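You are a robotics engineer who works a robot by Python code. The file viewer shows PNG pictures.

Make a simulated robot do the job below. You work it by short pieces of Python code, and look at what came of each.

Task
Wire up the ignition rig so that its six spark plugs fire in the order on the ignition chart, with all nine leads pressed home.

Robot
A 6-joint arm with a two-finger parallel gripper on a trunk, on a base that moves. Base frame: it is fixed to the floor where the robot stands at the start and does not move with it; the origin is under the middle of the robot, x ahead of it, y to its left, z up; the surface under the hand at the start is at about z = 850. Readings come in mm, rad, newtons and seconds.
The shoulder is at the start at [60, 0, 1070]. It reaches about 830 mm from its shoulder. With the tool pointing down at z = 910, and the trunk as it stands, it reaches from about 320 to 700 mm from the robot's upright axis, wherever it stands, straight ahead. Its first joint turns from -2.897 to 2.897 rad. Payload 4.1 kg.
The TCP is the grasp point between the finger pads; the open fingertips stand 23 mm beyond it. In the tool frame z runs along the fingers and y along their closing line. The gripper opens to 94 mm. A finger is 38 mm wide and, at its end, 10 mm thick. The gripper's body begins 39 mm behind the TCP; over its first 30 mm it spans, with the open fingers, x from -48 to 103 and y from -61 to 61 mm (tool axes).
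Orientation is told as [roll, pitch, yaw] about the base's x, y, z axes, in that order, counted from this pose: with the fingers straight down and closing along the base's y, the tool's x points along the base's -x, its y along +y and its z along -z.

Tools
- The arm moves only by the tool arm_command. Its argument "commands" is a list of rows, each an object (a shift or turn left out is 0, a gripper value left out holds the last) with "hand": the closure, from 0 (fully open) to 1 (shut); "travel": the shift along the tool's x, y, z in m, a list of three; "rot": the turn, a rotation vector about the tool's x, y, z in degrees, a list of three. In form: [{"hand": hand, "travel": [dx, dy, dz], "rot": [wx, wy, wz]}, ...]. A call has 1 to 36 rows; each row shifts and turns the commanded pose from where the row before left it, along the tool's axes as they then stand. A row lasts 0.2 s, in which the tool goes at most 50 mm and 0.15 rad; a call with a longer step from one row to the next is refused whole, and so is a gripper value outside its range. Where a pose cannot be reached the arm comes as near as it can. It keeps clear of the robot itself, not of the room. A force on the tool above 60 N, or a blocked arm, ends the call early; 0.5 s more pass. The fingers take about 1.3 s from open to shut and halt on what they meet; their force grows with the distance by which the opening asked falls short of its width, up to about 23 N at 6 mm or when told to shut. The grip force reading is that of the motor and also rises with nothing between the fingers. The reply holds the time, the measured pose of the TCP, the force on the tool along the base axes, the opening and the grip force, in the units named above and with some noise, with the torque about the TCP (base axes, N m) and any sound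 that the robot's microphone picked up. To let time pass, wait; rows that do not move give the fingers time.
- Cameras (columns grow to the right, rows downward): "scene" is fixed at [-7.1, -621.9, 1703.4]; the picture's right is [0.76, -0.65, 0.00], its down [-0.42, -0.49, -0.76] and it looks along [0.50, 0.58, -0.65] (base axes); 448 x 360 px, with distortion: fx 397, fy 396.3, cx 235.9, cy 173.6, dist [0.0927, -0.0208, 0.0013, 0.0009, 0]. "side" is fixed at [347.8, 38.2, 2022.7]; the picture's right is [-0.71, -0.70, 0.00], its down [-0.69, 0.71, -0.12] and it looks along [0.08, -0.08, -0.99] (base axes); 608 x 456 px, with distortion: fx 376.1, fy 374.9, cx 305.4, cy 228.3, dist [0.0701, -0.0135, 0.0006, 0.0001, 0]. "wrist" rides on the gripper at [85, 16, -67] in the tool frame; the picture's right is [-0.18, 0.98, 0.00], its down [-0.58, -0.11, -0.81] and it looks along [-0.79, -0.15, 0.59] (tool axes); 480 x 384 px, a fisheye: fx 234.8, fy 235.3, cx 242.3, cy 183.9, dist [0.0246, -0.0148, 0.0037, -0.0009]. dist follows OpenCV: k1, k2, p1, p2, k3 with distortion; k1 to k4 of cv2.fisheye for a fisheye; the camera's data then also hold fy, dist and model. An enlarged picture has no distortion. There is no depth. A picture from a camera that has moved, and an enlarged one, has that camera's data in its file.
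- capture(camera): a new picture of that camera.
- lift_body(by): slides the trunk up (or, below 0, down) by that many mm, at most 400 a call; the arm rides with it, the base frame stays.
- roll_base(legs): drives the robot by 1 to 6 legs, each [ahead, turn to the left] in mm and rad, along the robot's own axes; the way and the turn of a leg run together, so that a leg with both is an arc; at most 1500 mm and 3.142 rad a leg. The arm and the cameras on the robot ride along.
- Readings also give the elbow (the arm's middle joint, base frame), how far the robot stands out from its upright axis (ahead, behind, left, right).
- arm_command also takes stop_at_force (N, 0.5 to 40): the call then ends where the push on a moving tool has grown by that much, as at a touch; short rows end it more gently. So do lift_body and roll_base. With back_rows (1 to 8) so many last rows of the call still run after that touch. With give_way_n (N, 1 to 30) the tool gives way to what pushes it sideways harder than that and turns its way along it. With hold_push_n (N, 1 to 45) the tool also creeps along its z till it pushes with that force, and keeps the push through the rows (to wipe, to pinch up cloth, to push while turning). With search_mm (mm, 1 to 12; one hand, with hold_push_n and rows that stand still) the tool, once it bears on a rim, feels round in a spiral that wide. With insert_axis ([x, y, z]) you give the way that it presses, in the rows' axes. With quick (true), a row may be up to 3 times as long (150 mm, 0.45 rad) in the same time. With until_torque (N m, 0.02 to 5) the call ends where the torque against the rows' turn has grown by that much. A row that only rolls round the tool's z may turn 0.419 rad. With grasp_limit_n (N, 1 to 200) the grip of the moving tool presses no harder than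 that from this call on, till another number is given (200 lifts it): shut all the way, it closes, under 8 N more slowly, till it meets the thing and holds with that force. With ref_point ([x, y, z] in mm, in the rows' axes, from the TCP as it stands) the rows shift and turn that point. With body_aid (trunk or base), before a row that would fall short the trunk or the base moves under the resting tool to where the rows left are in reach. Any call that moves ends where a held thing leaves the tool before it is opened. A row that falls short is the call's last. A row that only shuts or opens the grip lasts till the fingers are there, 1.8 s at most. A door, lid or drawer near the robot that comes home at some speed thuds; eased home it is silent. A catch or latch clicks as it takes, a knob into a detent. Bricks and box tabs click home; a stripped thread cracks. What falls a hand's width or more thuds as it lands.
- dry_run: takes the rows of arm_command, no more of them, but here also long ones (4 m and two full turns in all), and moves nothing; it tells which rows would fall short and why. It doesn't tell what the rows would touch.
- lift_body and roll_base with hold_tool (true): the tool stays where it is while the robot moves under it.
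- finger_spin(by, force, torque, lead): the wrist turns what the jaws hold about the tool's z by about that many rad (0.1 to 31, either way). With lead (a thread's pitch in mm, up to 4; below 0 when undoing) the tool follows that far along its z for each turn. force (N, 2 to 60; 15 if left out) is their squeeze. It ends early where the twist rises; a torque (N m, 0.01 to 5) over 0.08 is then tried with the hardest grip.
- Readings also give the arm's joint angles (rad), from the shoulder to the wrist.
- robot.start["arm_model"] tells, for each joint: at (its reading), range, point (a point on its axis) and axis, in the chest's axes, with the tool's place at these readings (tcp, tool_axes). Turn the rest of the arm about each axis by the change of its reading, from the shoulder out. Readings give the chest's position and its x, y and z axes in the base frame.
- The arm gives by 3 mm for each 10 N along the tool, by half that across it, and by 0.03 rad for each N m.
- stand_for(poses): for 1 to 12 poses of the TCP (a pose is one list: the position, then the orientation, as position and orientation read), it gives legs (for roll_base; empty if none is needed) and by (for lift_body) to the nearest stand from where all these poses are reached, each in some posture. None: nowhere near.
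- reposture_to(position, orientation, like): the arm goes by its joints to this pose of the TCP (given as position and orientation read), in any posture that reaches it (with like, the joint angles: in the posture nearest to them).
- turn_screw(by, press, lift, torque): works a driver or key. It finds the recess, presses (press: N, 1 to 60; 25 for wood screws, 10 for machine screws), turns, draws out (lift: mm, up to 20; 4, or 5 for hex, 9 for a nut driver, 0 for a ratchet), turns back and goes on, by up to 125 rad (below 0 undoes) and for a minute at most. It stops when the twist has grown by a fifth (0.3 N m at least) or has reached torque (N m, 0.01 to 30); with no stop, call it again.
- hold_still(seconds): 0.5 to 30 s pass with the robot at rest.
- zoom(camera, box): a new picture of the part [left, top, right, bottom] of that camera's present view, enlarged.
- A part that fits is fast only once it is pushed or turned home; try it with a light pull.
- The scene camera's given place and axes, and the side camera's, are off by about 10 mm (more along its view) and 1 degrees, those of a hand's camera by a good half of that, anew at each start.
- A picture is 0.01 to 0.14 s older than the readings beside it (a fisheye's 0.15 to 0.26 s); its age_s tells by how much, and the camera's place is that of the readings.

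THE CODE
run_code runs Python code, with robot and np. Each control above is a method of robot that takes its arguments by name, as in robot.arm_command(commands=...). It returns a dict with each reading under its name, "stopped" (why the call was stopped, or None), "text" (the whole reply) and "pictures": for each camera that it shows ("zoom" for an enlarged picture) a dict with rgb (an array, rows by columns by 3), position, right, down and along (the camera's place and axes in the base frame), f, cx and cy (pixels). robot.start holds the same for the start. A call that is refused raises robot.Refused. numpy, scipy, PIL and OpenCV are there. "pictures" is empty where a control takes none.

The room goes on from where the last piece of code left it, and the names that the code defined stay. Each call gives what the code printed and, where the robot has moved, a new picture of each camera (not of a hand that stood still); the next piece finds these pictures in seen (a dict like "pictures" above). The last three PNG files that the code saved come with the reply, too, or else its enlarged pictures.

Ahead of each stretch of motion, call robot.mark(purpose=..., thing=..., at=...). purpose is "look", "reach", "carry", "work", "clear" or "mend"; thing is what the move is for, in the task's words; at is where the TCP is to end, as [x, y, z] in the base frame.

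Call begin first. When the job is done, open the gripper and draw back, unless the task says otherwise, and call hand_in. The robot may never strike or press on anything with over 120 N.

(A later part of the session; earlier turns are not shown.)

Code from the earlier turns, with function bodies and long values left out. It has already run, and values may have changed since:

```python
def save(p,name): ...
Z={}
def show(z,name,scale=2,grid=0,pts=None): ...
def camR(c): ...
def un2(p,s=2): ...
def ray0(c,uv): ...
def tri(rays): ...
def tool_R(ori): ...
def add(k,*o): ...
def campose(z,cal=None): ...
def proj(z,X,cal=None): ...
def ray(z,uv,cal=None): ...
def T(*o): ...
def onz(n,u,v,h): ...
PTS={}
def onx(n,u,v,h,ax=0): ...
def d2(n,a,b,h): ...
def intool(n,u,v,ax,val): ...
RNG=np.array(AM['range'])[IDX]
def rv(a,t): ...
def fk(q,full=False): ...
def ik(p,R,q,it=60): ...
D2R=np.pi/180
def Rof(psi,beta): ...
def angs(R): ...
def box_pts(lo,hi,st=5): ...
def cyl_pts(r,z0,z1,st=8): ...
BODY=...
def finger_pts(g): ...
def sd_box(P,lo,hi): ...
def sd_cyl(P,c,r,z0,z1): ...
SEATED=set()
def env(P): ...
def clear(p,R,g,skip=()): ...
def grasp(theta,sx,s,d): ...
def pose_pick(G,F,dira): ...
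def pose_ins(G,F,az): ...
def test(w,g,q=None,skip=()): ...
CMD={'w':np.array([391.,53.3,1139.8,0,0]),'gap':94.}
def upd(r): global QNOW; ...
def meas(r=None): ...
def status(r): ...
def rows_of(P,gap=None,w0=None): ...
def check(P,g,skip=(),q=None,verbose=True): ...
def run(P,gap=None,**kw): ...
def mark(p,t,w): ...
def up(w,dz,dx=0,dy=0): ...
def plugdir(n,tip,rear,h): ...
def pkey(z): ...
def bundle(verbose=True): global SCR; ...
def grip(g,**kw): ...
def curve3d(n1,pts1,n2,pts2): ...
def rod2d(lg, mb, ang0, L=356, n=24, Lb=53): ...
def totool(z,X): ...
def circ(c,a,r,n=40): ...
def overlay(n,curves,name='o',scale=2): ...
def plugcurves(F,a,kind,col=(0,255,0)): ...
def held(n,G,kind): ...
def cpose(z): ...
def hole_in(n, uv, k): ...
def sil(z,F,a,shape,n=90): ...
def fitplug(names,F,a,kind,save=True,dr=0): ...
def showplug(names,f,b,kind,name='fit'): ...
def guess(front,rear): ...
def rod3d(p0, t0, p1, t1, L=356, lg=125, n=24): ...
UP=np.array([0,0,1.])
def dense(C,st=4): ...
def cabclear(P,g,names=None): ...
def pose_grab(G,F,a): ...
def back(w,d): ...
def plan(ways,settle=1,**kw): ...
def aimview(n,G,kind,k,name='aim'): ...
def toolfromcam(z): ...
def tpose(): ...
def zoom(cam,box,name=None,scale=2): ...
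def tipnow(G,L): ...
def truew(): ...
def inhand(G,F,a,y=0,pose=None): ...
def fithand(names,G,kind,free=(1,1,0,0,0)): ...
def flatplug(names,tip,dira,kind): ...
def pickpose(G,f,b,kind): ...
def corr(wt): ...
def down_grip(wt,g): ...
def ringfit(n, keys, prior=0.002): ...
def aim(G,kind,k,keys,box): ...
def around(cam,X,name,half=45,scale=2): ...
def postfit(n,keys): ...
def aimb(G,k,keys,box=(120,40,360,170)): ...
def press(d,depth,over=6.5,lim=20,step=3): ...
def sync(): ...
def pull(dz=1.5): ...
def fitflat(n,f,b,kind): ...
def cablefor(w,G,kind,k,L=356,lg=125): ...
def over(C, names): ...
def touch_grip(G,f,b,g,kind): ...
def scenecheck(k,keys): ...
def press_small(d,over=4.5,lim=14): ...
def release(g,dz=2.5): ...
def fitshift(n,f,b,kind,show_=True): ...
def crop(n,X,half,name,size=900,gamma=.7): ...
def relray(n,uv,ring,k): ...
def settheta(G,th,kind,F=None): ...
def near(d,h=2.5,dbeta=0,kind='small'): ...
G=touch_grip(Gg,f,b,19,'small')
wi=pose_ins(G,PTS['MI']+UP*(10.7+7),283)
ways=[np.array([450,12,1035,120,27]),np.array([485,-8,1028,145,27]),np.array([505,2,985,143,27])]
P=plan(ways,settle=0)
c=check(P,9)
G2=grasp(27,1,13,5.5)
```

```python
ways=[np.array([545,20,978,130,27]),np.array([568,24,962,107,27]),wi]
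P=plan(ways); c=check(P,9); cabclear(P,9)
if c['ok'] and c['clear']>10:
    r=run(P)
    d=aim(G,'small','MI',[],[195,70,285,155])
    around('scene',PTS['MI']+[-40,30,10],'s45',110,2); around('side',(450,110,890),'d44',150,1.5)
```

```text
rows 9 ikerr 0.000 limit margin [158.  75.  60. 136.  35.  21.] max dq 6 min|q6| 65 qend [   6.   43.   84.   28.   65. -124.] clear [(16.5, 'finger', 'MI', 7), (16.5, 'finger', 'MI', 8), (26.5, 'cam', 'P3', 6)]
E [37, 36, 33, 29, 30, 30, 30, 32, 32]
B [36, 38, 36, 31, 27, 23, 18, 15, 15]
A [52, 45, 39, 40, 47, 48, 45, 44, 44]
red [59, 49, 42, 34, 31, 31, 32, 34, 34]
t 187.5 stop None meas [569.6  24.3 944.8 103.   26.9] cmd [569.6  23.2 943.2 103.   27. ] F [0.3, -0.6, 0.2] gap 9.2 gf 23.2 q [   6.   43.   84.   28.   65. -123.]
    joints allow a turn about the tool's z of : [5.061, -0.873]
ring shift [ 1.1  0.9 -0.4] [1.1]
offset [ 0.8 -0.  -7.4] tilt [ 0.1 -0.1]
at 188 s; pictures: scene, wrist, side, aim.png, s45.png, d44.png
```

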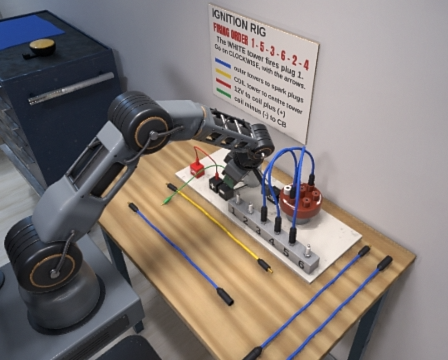

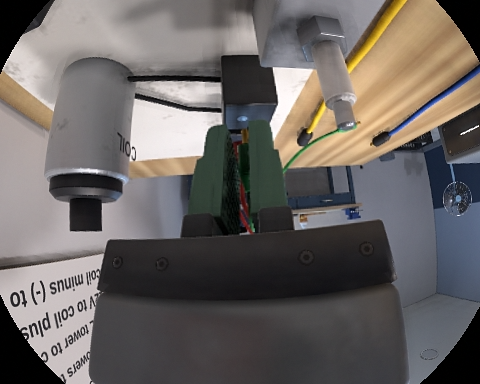

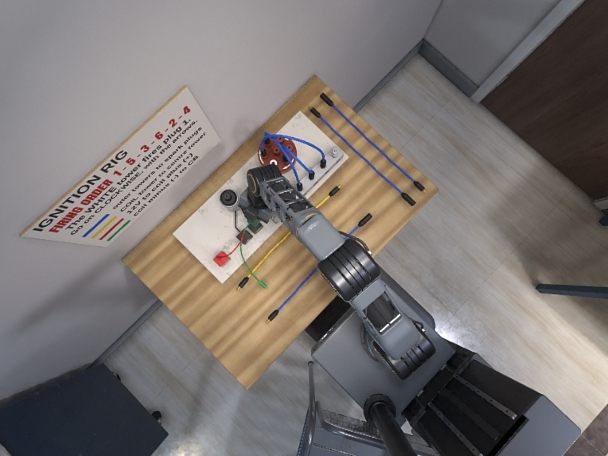

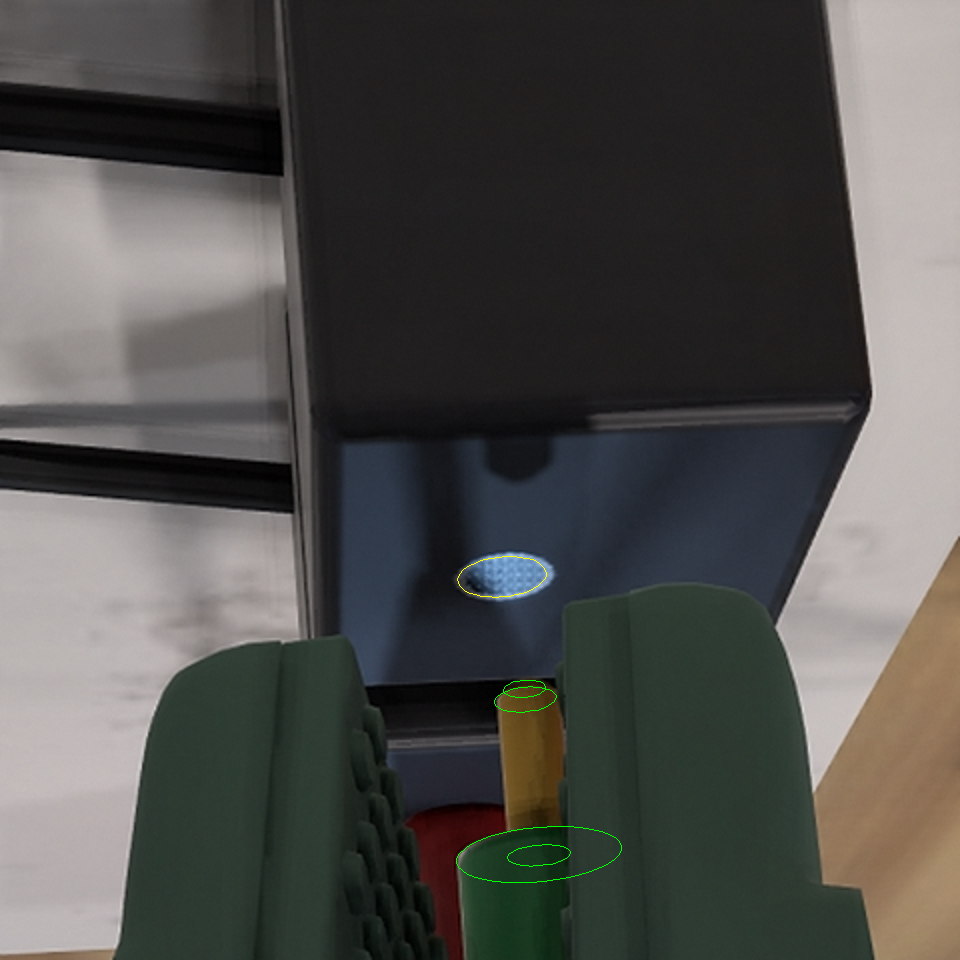

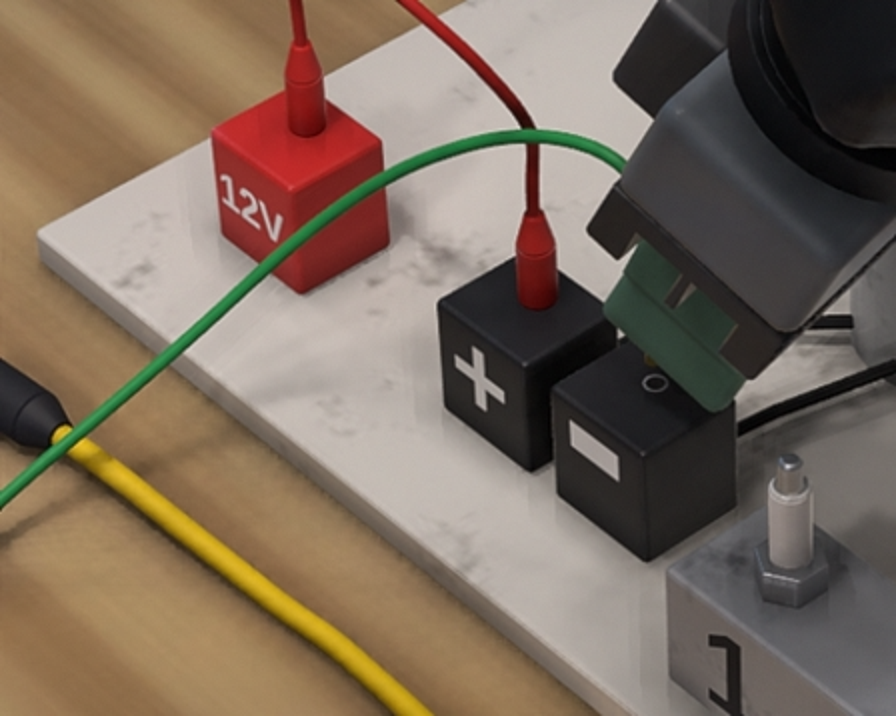

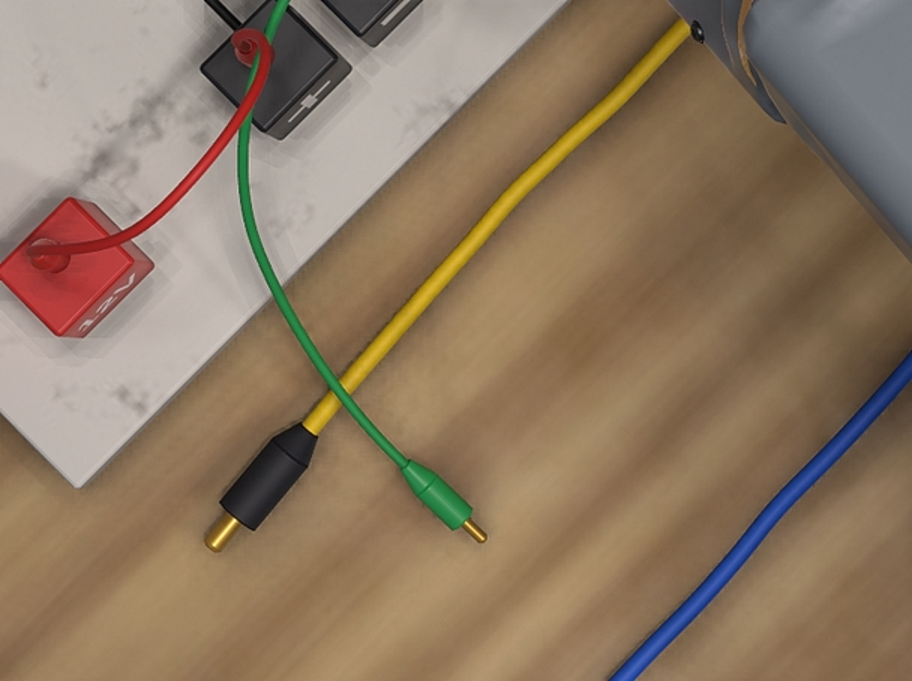

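```python
around('scene',PTS['MI']+[0,0,4],'s46',20,0); crop('s46',PTS['MI']+[0,0,4],18,'k4')
```

```text
at 188 s; pictures: k4.png
```

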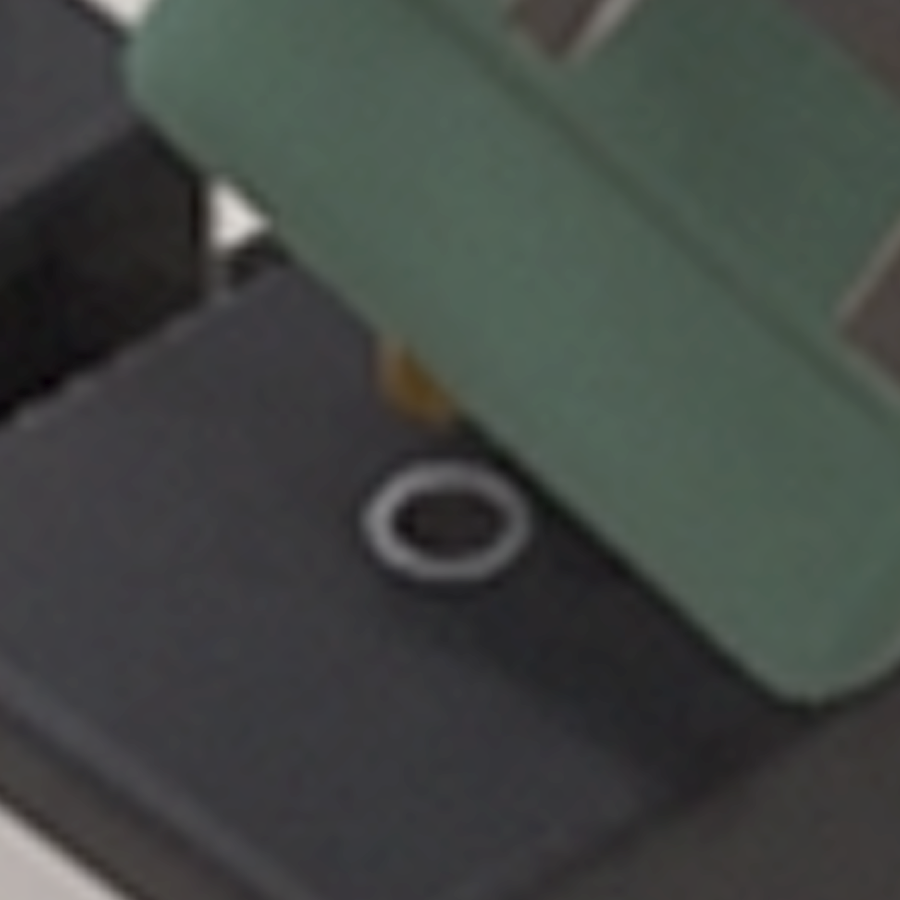

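```python
x,e=tri([relray('k4',(428,393),(447,521),'MI'),relray('wa',(528,690),(506,576),'MI')]); print(PTS['MI']-x,e,d)
print(Z['wa']['rgb'].shape)
```

```text
[ 0.8  0.  -7.4] [np.float64(0.05649515736404979), np.float64(0.056495157364360185)] [ 0.8 -0.  -7.4]
(480, 480, 3)
at 188 s; pictures: none, as the robot has not moved
```

```python
mark('work','green lead, press into coil minus',up(CMD['w'],-18))
near(d,2.5)
d=aim(G,'small','MI',[],[195,70,285,155])
around('scene',PTS['MI']+[0,0,4],'s46',20,0); crop('s46',PTS['MI']+[0,0,4],18,'k4')
```

```text
t 189.3 stop None meas [570.9  22.3 939.9 102.9  26.9] cmd [570.4  23.1 938.3 103.   27. ] F [-0.3, 0.0, -0.2] gap 9.2 gf 23.0 q [   6.   43.   84.   28.   65. -124.]
    mean force : [0.26, 0.18, -0.86]
    joints allow a turn about the tool's z of : [5.061, -0.698]
ring shift [ 0.5  4.6 -2.2] [0.5]
offset [-0.6  4.5 -3.8] tilt [ 0.1 -0.2]
at 189 s; pictures: scene, wrist, side, aim.png, k4.png
```

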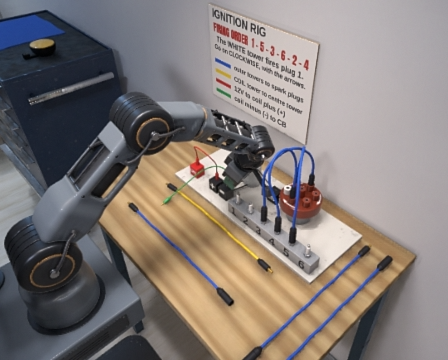

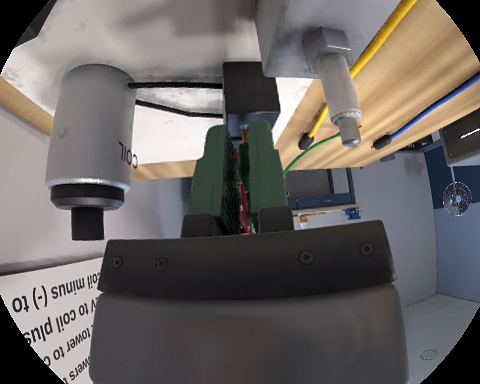

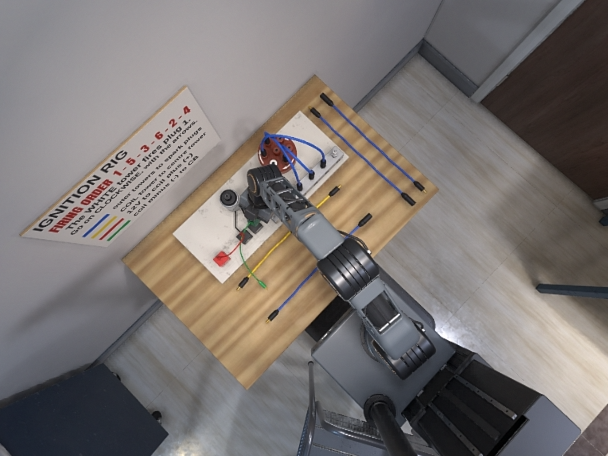

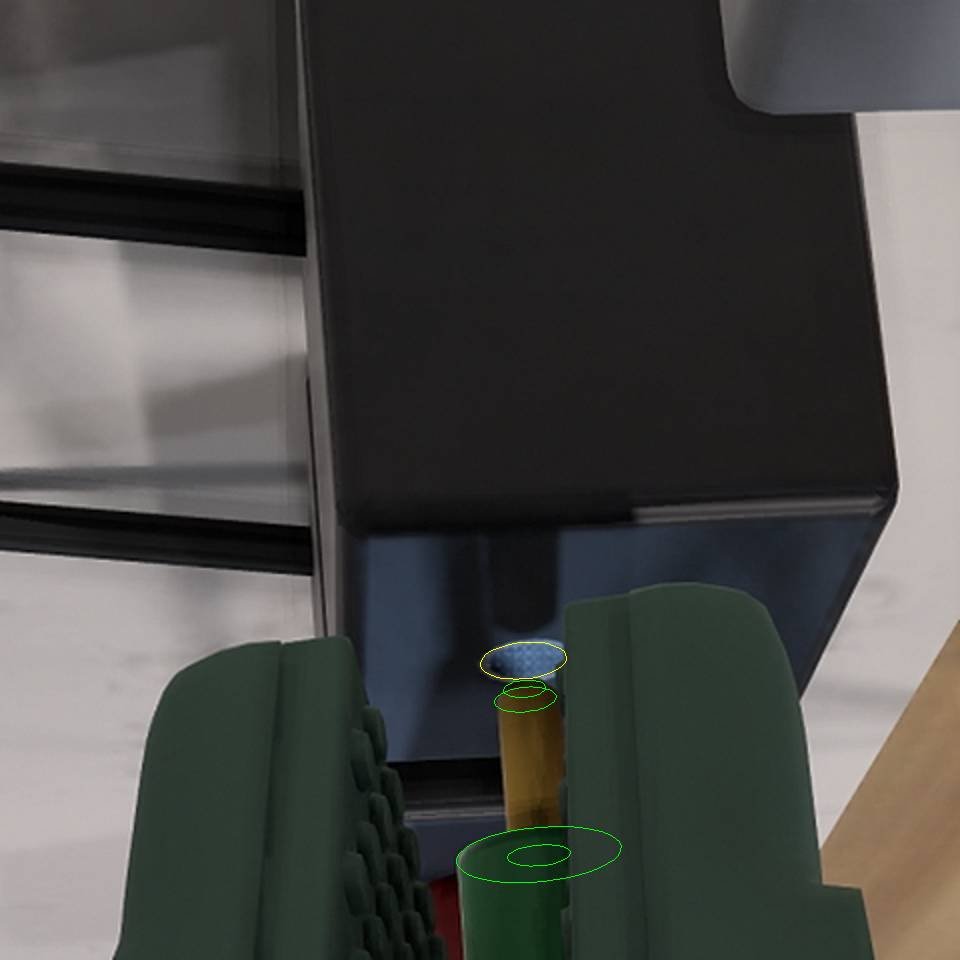

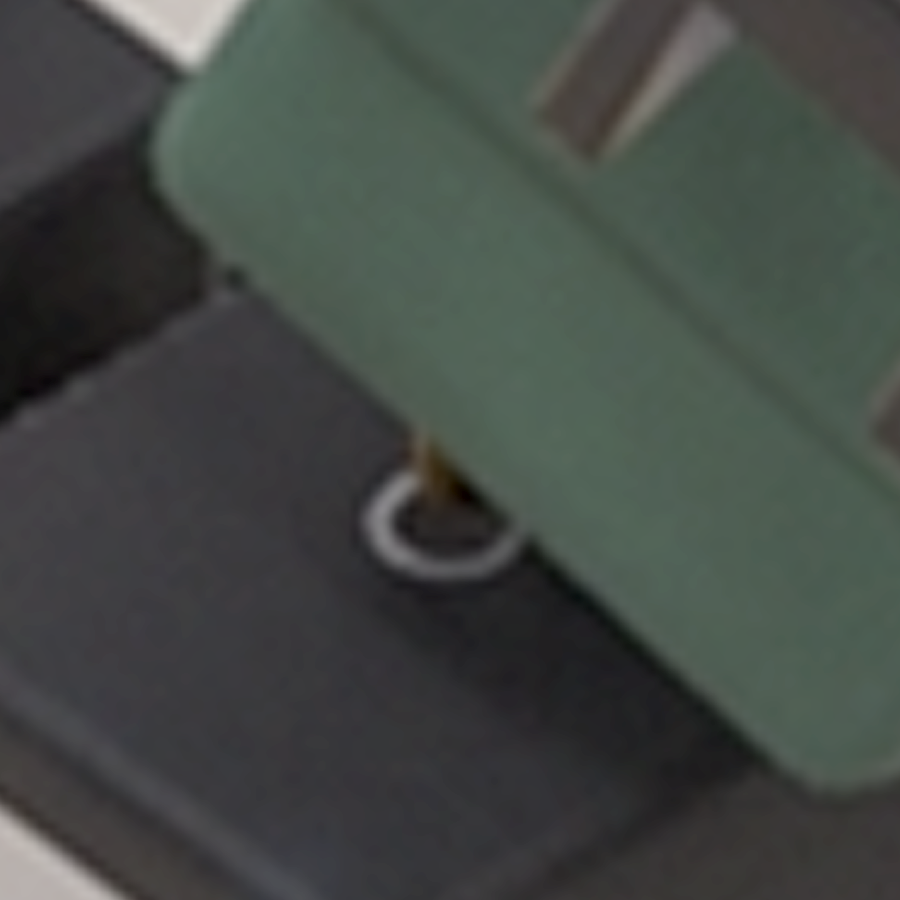

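```python
x,e=tri([relray('k4',(463,482),(447,521),'MI'),relray('wa',(528,690),(531,661),'MI')]); d=PTS['MI']-x; print(d,e)
if np.hypot(d[0],d[1])<1.2:
    r=press_small(d*[.8,.8,1],over=4)
    zoom('wrist',[195,80,285,165],'wa',2)
```

```text
[-0.4  0.6 -2.1] [np.float64(0.03939584870530513), np.float64(0.03939584870514084)]
t 191.9 stop None meas [571.5  23.9 926.5 103.   27.3] cmd [570.1  23.6 921.5 103.   27. ] F [0.1, 0.0, 6.2] gap 9.2 gf 22.9 q [   6.   45.   84.   29.   64. -125.]
    mean force : [-0.42, 1.31, 7.03]
    joints allow a turn about the tool's z of : [5.061, -0.698]
    heard : snap
went 11.6 of 12.8
at 192 s; pictures: scene, wrist, side, wa.png
```

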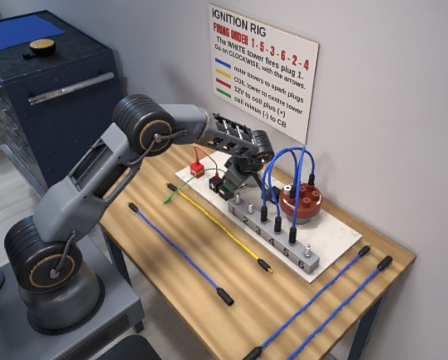

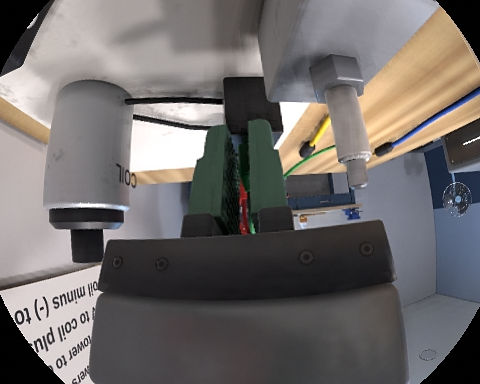

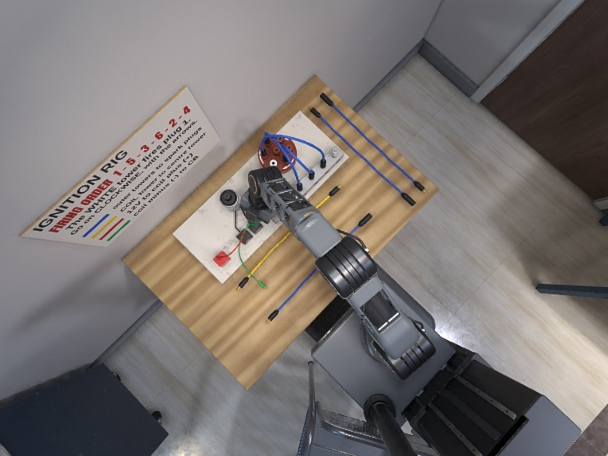

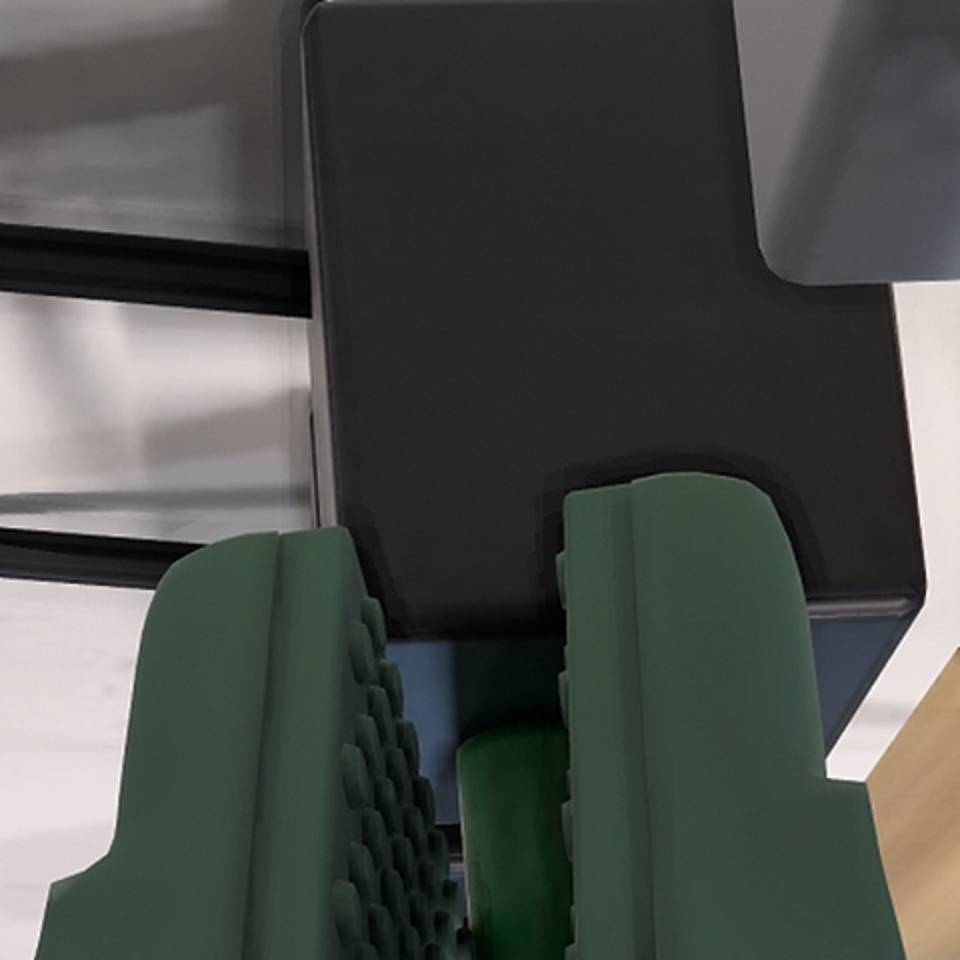

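```python
SEATED.add('MI')
w0=up(CMD['w'],4)
ways=[up(back(w0,22),10),np.array([570,18,1005,100,20]),np.array([535,45,1060,72,2]),np.array([490,80,1065,40,-15])]
P=plan(ways,w0=w0,settle=0); c=check(P,19,skip=('MI',)); cabclear(P,19); print(P.round())
if c['ok'] and c['clear']>6:
    mark('clear','green lead, coil minus plug',ways[1])
    release(19,3.8)
    P=plan(ways,settle=0); r=run(P[:4],gap=19)
    mark('reach','green lead, second plug',[420,150,885])
    r=run(P[4:],gap=19)
    around('scene',(480,110,900),'s47',130,2); around('side',(440,140,880),'d47',100,1.5)
```

```text
rows 14 ikerr 0.000 limit margin [151.  74.  54. 136.  36.  48.] max dq 10 min|q6| 64 qend [-13.  23.  91.  -7.  79. -25.] clear [(14.5, 'finger', 'rail', 0), (20.9, 'cam', 'E', 1), (44.4, 'finger', 'P1', 2)]
E [30, 22, 34, 46, 60, 79, 99, 119, 142, 165, 185, 195, 202, 205]
B [11, 12, 13, 10, 28, 48, 73, 99, 122, 142, 149, 157, 164, 167]
A [38, 39, 61, 62, 82, 107, 131, 155, 170, 182, 194, 206, 215, 219]
red [39, 43, 44, 46, 48, 50, 52, 52, 52, 54, 56, 60, 64, 66]
[[ 571.   18.  937.  103.   27.]
 [ 572.   14.  962.  103.   27.]
 [ 571.   17.  998.  101.   21.]
 [ 566.   22. 1022.   96.   16.]
 [ 559.   28. 1038.   90.   12.]
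 [ 551.   33. 1049.   84.    9.]
 [ 543.   39. 1056.   78.    5.]
 [ 534.   46. 1060.   72.    2.]
 [ 526.   52. 1062.   65.   -2.]
 [ 517.   59. 1063.   59.   -5.]
 [ 509.   66. 1064.   53.   -9.]
 [ 499.   73. 1065.   46.  -12.]
 [ 493.   78. 1065.   42.  -14.]
 [ 490.   80. 1065.   40.  -15.]]
t 192.3 stop None meas [571.5  24.  926.5 102.7  27. ] cmd [570.1  23.6 925.3 103.   27. ] F [0.4, -0.1, -2.0] gap 9.2 gf 23.5 q [   6.   45.   84.   29.   64. -124.]
    joints allow a turn about the tool's z of : [5.061, -0.698]
t 193.3 stop None meas [570.3  24.2 927.7 102.9  26.8] cmd [570.1  23.6 925.3 103.   27. ] F [0.3, 1.0, -0.5] gap 19.2 gf 0.1 q [   6.   45.   84.   28.   64. -124.]
    mean force : [-0.09, 0.21, -0.76]
    joints allow a turn about the tool's z of : [5.061, -0.698]
t 194.6 stop None meas [ 565.9   22.6 1023.9   96.1   15.8] cmd [ 565.9   22.2 1022.5   96.1   16. ] F [0.1, -0.5, -0.1] gap 19.2 gf 0.0 q [   3.   32.   85.   17.   66. -107.]
    joints allow a turn about the tool's z of : [4.712, -1.047]
t 196.8 stop None meas [ 492.2   78.4 1065.4   40.1  -15. ] cmd [ 490.   80. 1065.   40.  -15.] F [-0.4, -0.7, -0.9] gap 19.2 gf 0.0 q [-13.  23.  91.  -7.  79. -25.]
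    joints allow a turn about the tool's z of : [3.316, -2.443]
at 197 s; pictures: scene, wrist, side, s47.png, d47.png
```

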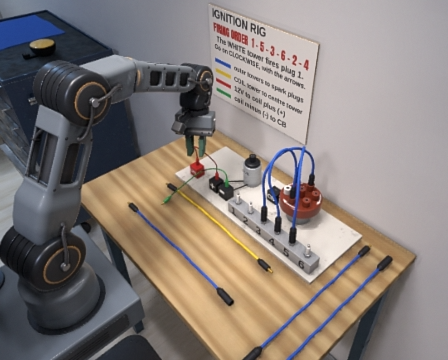

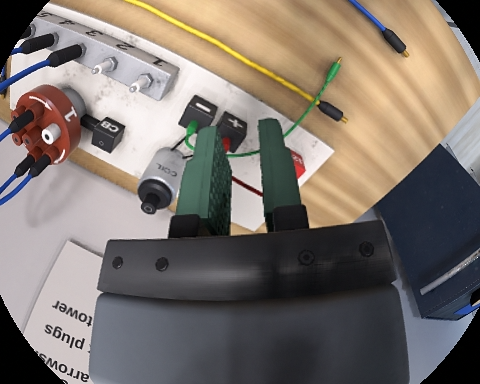

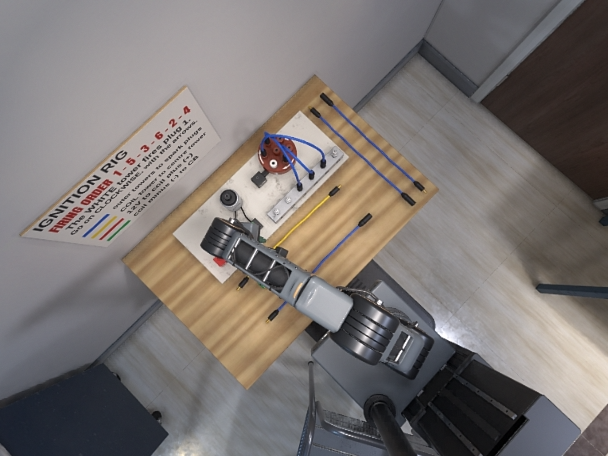

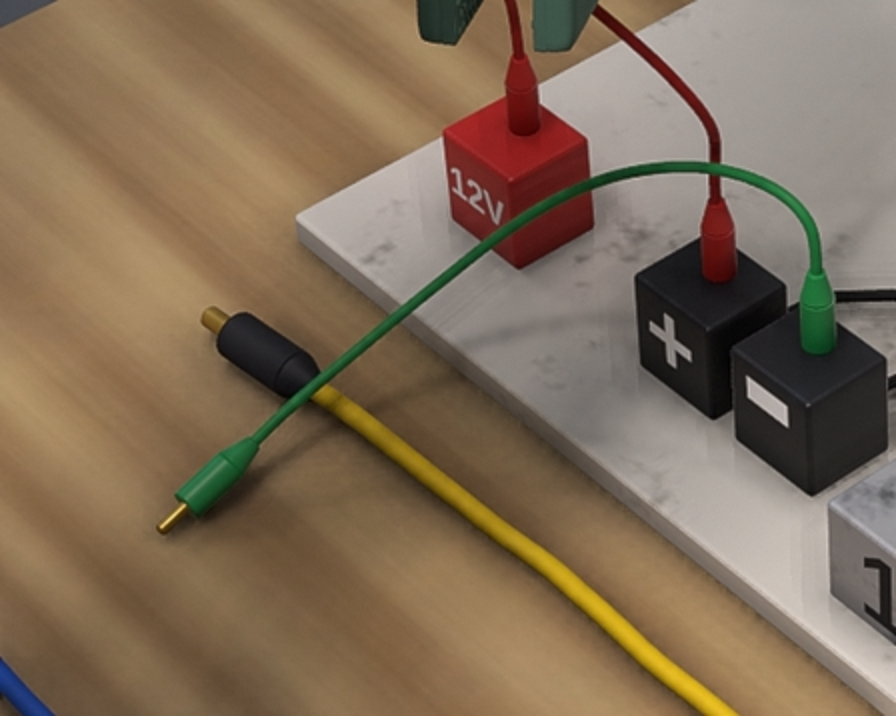

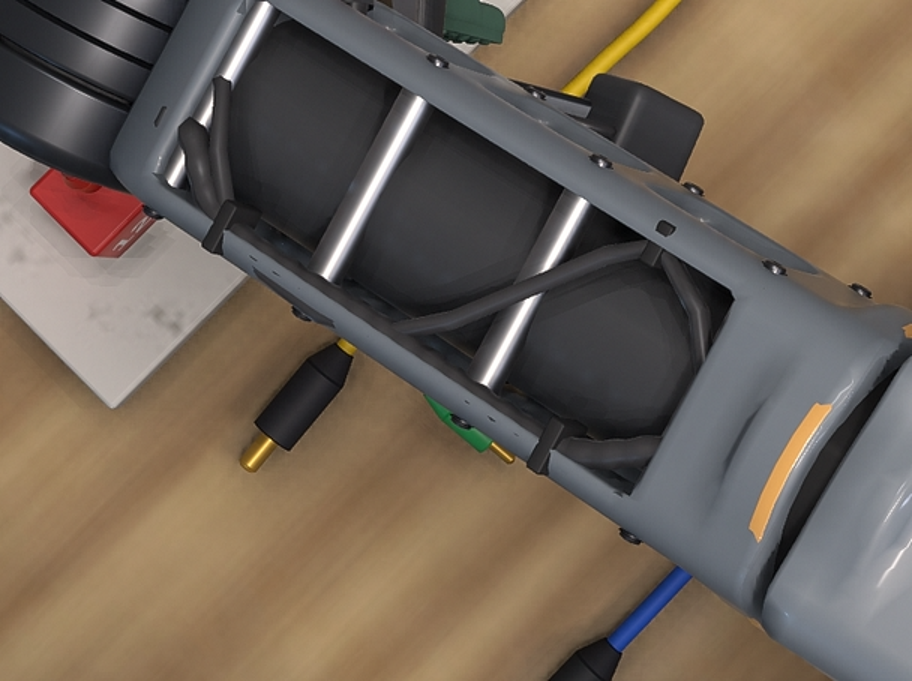

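```python
zoom('wrist',[300,45,380,109],'w47',2); around('scene',(420,170,860),'s48',35,0)
print(onz('s47',160,530,852))
```

```text
[402.3 156.  852. ]
at 197 s; pictures: w47.png
```

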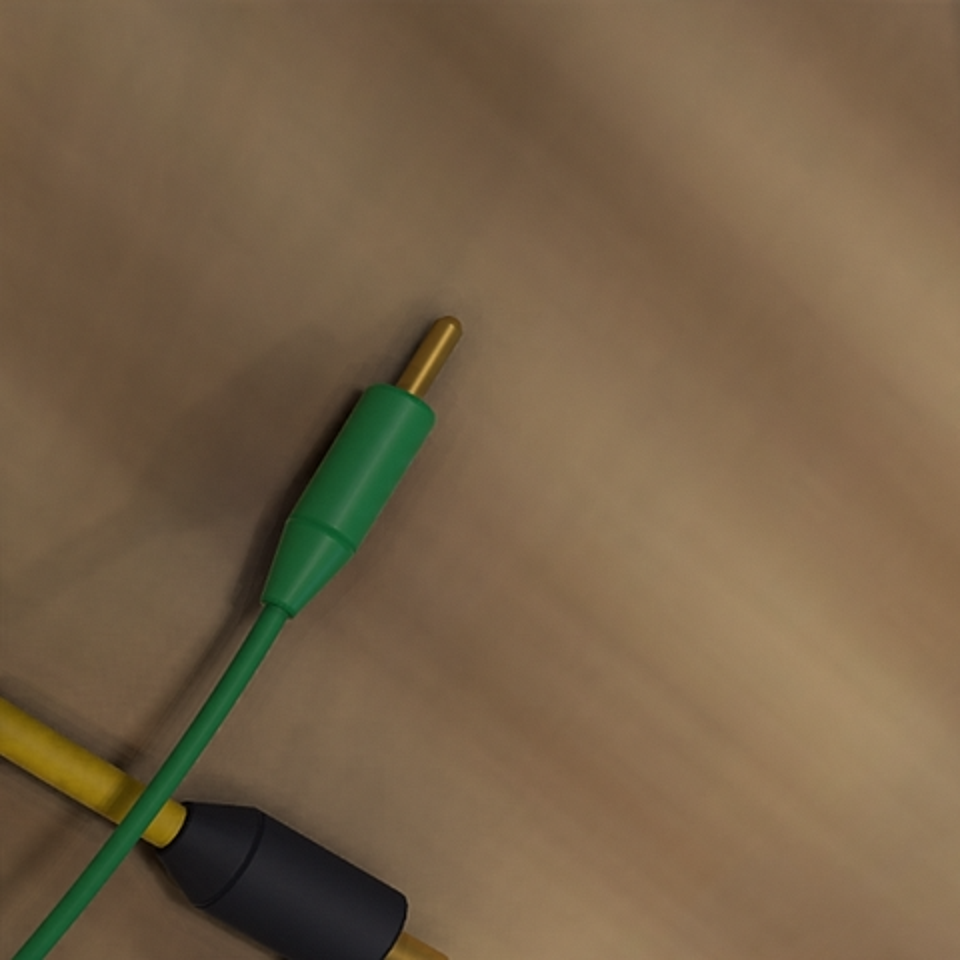

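```python
F0,a0=guess([('s47',190,506),('w47',402,400)],[('s47',255,441),('w47',277,607)])
f,b=fitplug(['s48','w47'],F0,a0,'small')
for th in (26,29,32):
    Gg=grasp(th,1,13.5,5.5); Gg['F'][1]=-.2; wg=pose_grab(Gg,f,b); print(th,wg,test(wg,19)); cabclear([wg,back(wg,30),up(wg,30)],19,['red'])
    for az in (178,181,184,187,190):
        w=pose_ins(Gg,PTS['CB'],az); print('   CB',az,test(w,19,np.radians([-5,35,80,-5,20,0]),skip=('CB',)))
```

```text
guess len 27.8 [1.4 1.4] [0.7 0.7]
F [413.1 159.2 854. ] dir -177.1 dip 12.9 moved [ 0.4  1.2 -0.9 -0.4 -0.9] score 0.85
26 [433.4 160.4 880.9   2.9 -51.1] ([-18, 56, 80, 12, 93, 10], np.float64(0.0), [(1.7, 'finger', 'table'), (4.6, 'flange', '12V'), (8.8, 'wrist', '12V'), (14.4, 'block', '12V')])
red [-1, 0, -1]
   CB 178 ([7, 40, 92, 6, 22, -10], np.float64(0.0), [(0.0, 'cam', 'P1'), (8.5, 'body', 'W'), (8.6, 'finger', 'cap'), (16.2, 'body', 'cap')])
   CB 181 ([8, 40, 92, 10, 22, -17], np.float64(0.0), [(2.1, 'cam', 'P1'), (6.8, 'body', 'W'), (8.3, 'finger', 'cap'), (10.2, 'cam', 'P2')])
   CB 184 ([8, 41, 92, 14, 23, -24], np.float64(0.0), [(4.3, 'cam', 'P2'), (6.2, 'body', 'W'), (6.8, 'cam', 'P1'), (8.0, 'finger', 'cap')])
   CB 187 ([9, 41, 91, 17, 24, -30], np.float64(0.0), [(0.1, 'cam', 'P2'), (4.1, 'body', 'W'), (7.5, 'finger', 'cap'), (10.2, 'body', 'cap')])
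   CB 190 ([9, 41, 91, 20, 25, -36], np.float64(0.0), [(-0.0, 'cam', 'P2'), (3.1, 'body', 'W'), (6.8, 'finger', 'cap'), (8.2, 'body', 'cap')])
29 [431.9 160.4 881.2   2.9 -48.1] ([-18, 54, 83, 12, 90, 11], np.float64(0.0), [(1.7, 'finger', 'table'), (12.0, 'flange', '12V'), (15.8, 'wrist', '12V'), (17.0, 'block', '12V')])
red [-1, -2, -1]
   CB 178 ([7, 40, 94, 8, 17, -12], np.float64(0.0), [(-3.0, 'cam', 'P1'), (8.0, 'body', 'W'), (8.8, 'finger', 'cap'), (14.7, 'body', 'cap')])
   CB 181 ([8, 40, 94, 14, 18, -21], np.float64(0.0), [(-0.2, 'cam', 'P1'), (6.7, 'body', 'W'), (8.3, 'finger', 'cap'), (10.1, 'cam', 'P2')])
   CB 184 ([8, 40, 94, 19, 19, -29], np.float64(0.0), [(3.9, 'cam', 'P2'), (4.6, 'body', 'W'), (5.8, 'cam', 'P1'), (8.0, 'finger', 'cap')])
   CB 187 ([9, 40, 94, 23, 20, -36], np.float64(0.0), [(-2.0, 'cam', 'P2'), (4.2, 'body', 'W'), (7.5, 'finger', 'cap'), (8.2, 'body', 'cap')])
   CB 190 ([10, 40, 93, 27, 21, -43], np.float64(0.0), [(-3.2, 'cam', 'P2'), (2.2, 'body', 'W'), (5.6, 'body', 'cap'), (6.8, 'finger', 'cap')])
32 [430.3 160.3 881.4   2.9 -45.1] ([-19, 52, 85, 11, 86, 11], np.float64(0.0), [(1.7, 'finger', 'table'), (19.3, 'flange', '12V'), (20.9, 'block', '12V'), (23.0, 'wrist', '12V')])
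red [-2, -1, 0]
   CB 178 ([7, 39, 97, 13, 13, -17], np.float64(0.0), [(-3.3, 'cam', 'P1'), (7.6, 'body', 'W'), (9.0, 'finger', 'cap'), (13.3, 'body', 'cap')])
   CB 181 ([8, 39, 97, 21, 13, -28], np.float64(0.0), [(-0.3, 'cam', 'P1'), (6.0, 'body', 'W'), (8.4, 'finger', 'cap'), (10.0, 'cam', 'P2')])
   CB 184 ([9, 39, 96, 27, 15, -37], np.float64(0.0), [(3.9, 'cam', 'P2'), (4.9, 'body', 'W'), (6.0, 'cam', 'P1'), (8.0, 'finger', 'cap')])
   CB 187 ([9, 40, 96, 32, 16, -45], np.float64(0.0), [(-2.2, 'cam', 'P2'), (2.4, 'body', 'W'), (6.0, 'body', 'cap'), (7.5, 'finger', 'cap')])
   CB 190 ([10, 40, 95, 36, 18, -52], np.float64(0.0), [(-3.7, 'cam', 'P2'), (2.0, 'body', 'W'), (4.1, 'body', 'cap'), (6.8, 'finger', 'cap')])
at 197 s; pictures: fit.png
```

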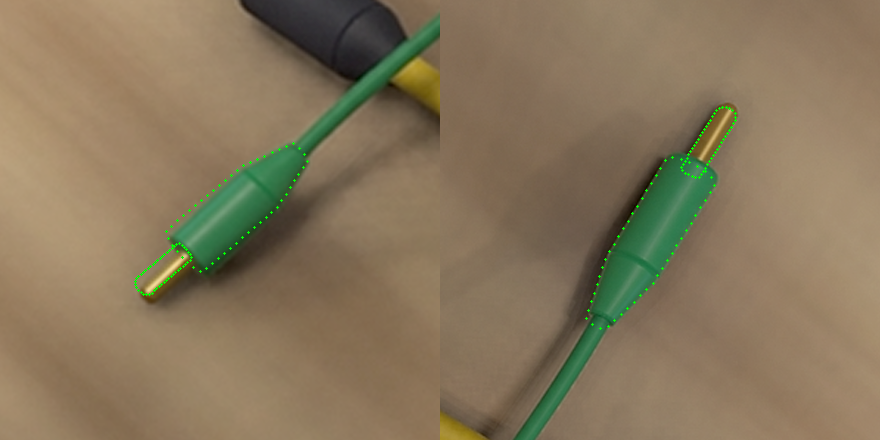

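```python
def corner(c,psi,beta): return np.array([*(np.array(c,float)-Rof(psi,beta)@np.array([-19,0,23.])),psi,beta])
cA=f-b*13; cA[2]=852.8; print(cA)
wA=corner(cA,-8,-24); wM=corner(cA+[-1,-2,0],-32,-32); wB=corner(cA+[-3,-5,0],-48,-48)
P1=plan([np.array([445,135,1010,8,-20]),up(wA,45),up(wA,18)]); c=check(P1,22); cabclear(P1,22,['red'])
P2=plan([wA,wM,wB],w0=P1[-1],vmax=14,wmax=6); c=check(P2,14,q=c['q']); cabclear(P2,14,['red'])
for psi in (-40,-44,-48,-52):
    w=corner(cA+[-3,-5,0],psi,-48); print(psi,test(w,19,c['q'])); cabclear([w],19,['red'])
```

```text
[425.7 159.8 852.8]
rows 11 ikerr 0.000 limit margin [144.  82.  42. 152.  35. 150.] max dq 8 min|q6| 61 qend [-20.  36. 105.  12.  61.  19.] clear [(20.8, 'finger', 'table', 9), (20.8, 'finger', 'table', 10), (33.4, 'finger', 'table', 8)]
red [67, 69, 72, 63, 56, 57, 58, 49, 31, 24, 24]
rows 13 ikerr 0.000 limit margin [144.  73.  42. 124.  45. 143.] max dq 4 min|q6| 59 qend [ -7.  45. 103.  40.  70.  28.] clear [(2.5, 'finger', 'table', 8), (2.6, 'finger', 'table', 7), (2.6, 'finger', 'table', 9)]
red [22, 18, 15, 10, 6, 5, 3, 0, 0, 2, 2, 4, 4]
-40 ([-8, 47, 99, 35, 74, 26], np.float64(0.0), [(2.8, 'finger', 'table'), (24.3, 'wrist', 'MI'), (28.8, 'block', 'board'), (29.7, 'wrist', 'PL')])
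red [-1]
-44 ([-8, 46, 101, 38, 72, 27], np.float64(0.0), [(2.8, 'finger', 'table'), (25.4, 'wrist', 'MI'), (30.1, 'block', 'table'), (30.7, 'block', 'board')])
red [-1]
-48 ([-7, 45, 103, 40, 70, 28], np.float64(0.0), [(2.8, 'finger', 'table'), (29.5, 'wrist', 'MI'), (30.1, 'block', 'table'), (30.8, 'body', 'board')])
red [4]
-52 ([-6, 44, 105, 43, 68, 28], np.float64(0.0), [(2.8, 'finger', 'table'), (30.1, 'block', 'table'), (31.1, 'body', 'board'), (34.1, 'wrist', 'MI')])
red [13]
at 197 s; pictures: none, as the robot has not moved
```

```python
tip=f+b*10.7
def cpt(psi): return np.array([tip[0]+23.7*np.cos(psi*D2R),tip[1]+23.7*np.sin(psi*D2R),852.8])
wA=corner(cA,-8,-21); wM=corner(cpt(-30),-36,-29); wB=corner(cpt(-48),-50,-48)
P1=plan([np.array([445,135,1010,8,-19]),up(wA,45),up(wA,18)]); c=check(P1,22); cabclear(P1,22,['red'])
P2=plan([wA,wM,wB],w0=P1[-1],vmax=14,wmax=6); c=check(P2,14,q=c['q']); cabclear(P2,14,['red'])
mark('reach','green lead, second plug',wB)
r=run(P1,gap=22)
zoom('wrist',[190,60,310,200],'w48',2); around('scene',(420,160,865),'s48',40,0)
f,b=fitplug(['s48','w48'],f,b,'small')
```

```text
rows 11 ikerr 0.000 limit margin [144.  83.  40. 152.  35. 150.] max dq 8 min|q6| 58 qend [-20.  35. 107.  12.  58.  20.] clear [(20.8, 'finger', 'table', 9), (20.8, 'finger', 'table', 10), (33.4, 'finger', 'table', 8)]
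red [66, 68, 72, 63, 57, 59, 61, 58, 41, 35, 35]
rows 14 ikerr 0.000 limit margin [144.  74.  39. 124.  46. 141.] max dq 4 min|q6| 56 qend [ -5.  44. 105.  40.  69.  27.] clear [(2.4, 'finger', 'table', 9), (2.5, 'finger', 'table', 8), (2.5, 'finger', 'table', 10)]
red [33, 28, 25, 23, 20, 19, 18, 18, 17, 16, 17, 19, 20, 20]
t 199.3 stop None meas [417.5 160.5 899.5  -8.  -21. ] cmd [416.3 161.2 899.1  -8.  -21. ] F [0.7, -0.4, 0.1] gap 22.1 gf 0.0 q [-20.  35. 106.  11.  58.  20.]
    joints allow a turn about the tool's z of : [2.618, -3.316]
F [412.7 156.9 852.7] dir -174.9 dip 26.5 moved [-1.5 -1.8  1.7  1.5  3.1] score 0.78
at 199 s; pictures: scene, wrist, side, w48.png, fit.png
```

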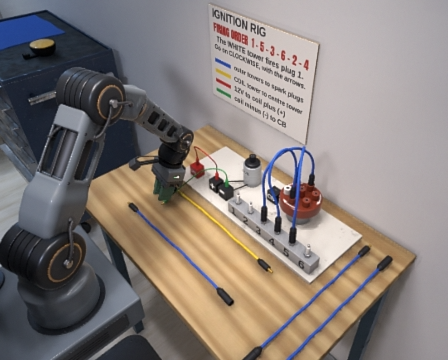

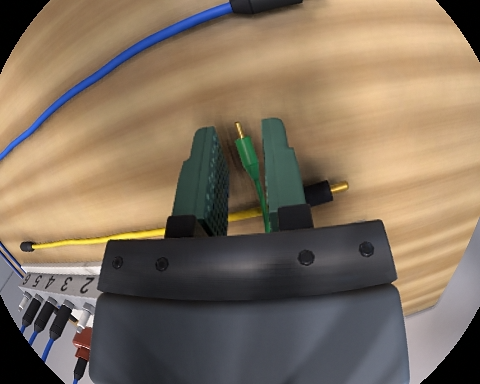

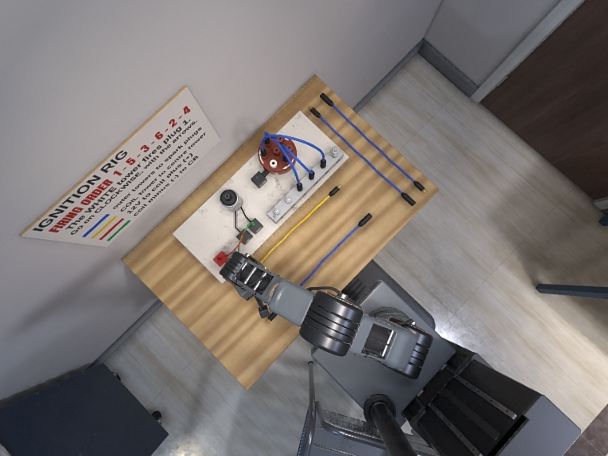

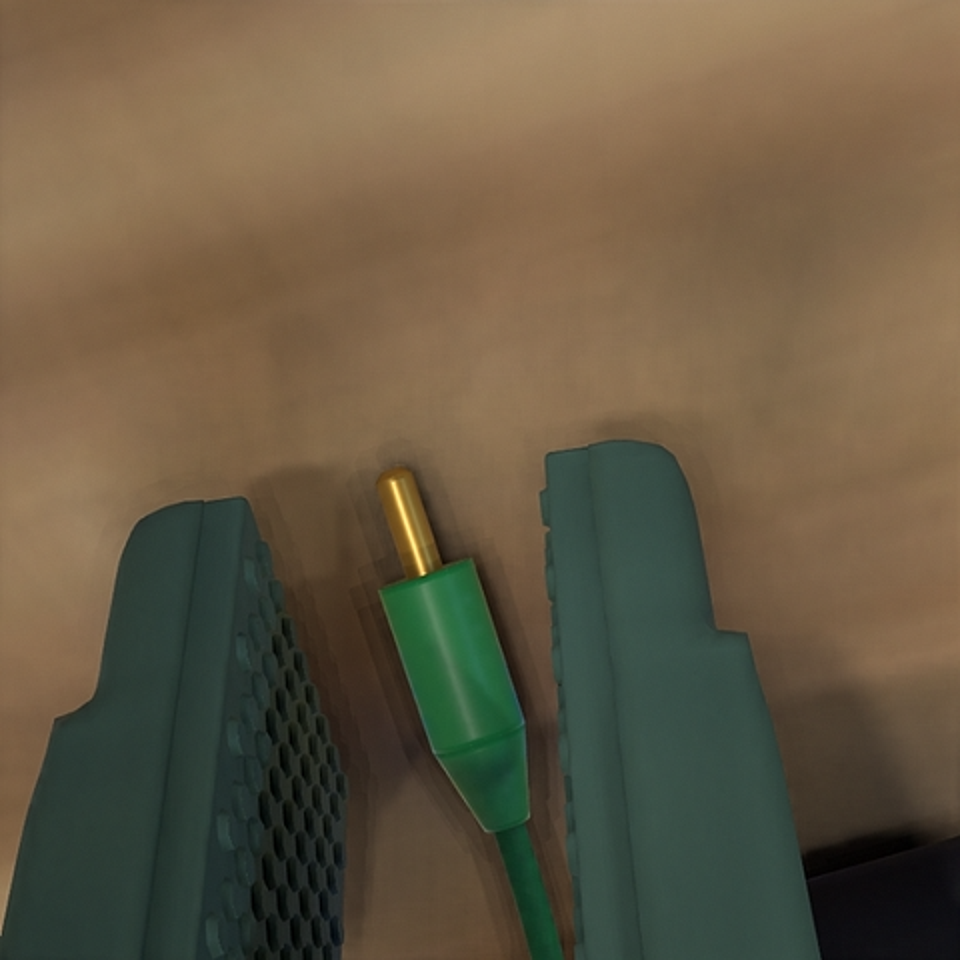

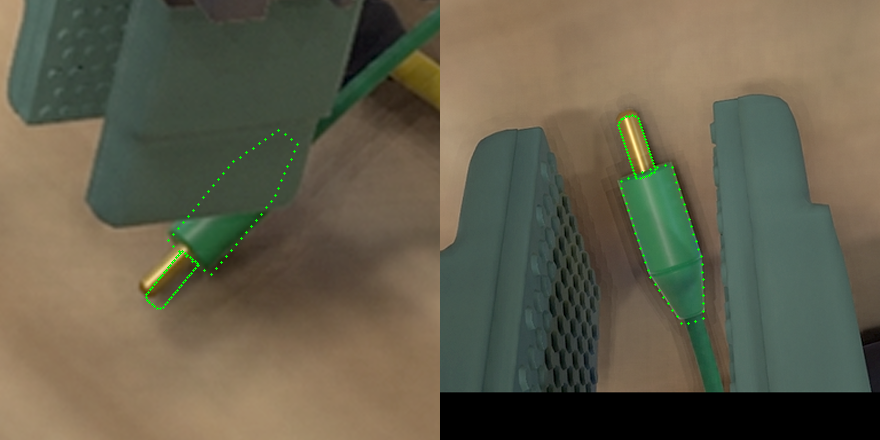

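```python
off=CMD['w']-truew(); off[3:]=0; print(off)
sh=np.array([0,-1.8,0.4,0,0])
P2=plan([wA+off+sh,wM+off+sh,wB+off+sh],vmax=14,wmax=6)
gp=[22,22]+[14]*(len(P2)-2); print(P2.round(1))
r=run(P2,gap=gp)
zoom('wrist',[190,80,310,220],'w48',2); around('scene',(415,150,865),'s48',45,2); around('side',(420,145,865),'d48',45,0)
```

```text
[-0.8  1.9  0.3  0.   0. ]
[[416.1 161.2 894.8  -8.  -21. ]
 [415.7 161.3 886.2  -8.  -21. ]
 [415.8 160.1 882.  -11.5 -21.7]
 [416.2 158.2 882.2 -16.9 -22.9]
 [416.6 156.2 882.4 -22.3 -24.2]
 [417.1 154.2 882.6 -27.6 -25.7]
 [417.6 151.9 882.8 -32.8 -27.5]
 [418.2 149.1 882.9 -37.6 -30.1]
 [418.8 146.3 883.  -41.7 -33.8]
 [419.3 143.4 883.  -45.  -38.2]
 [419.9 140.7 883.  -47.8 -43. ]
 [420.3 138.8 883.1 -49.3 -46.3]
 [420.5 137.8 883.1 -50.  -48. ]
 [420.5 137.8 883.1 -50.  -48. ]]
t 202.4 stop None meas [421.8 137.7 883.7 -49.9 -47.7] cmd [420.5 137.8 883.1 -50.  -48. ] F [-0.1, 0.2, 0.5] gap 14.3 gf 0.7 q [ -5.  43. 105.  40.  70.  27.]
    joints allow a turn about the tool's z of : [2.443, -3.491]
at 202 s; pictures: scene, wrist, side, w48.png, s48.png
```

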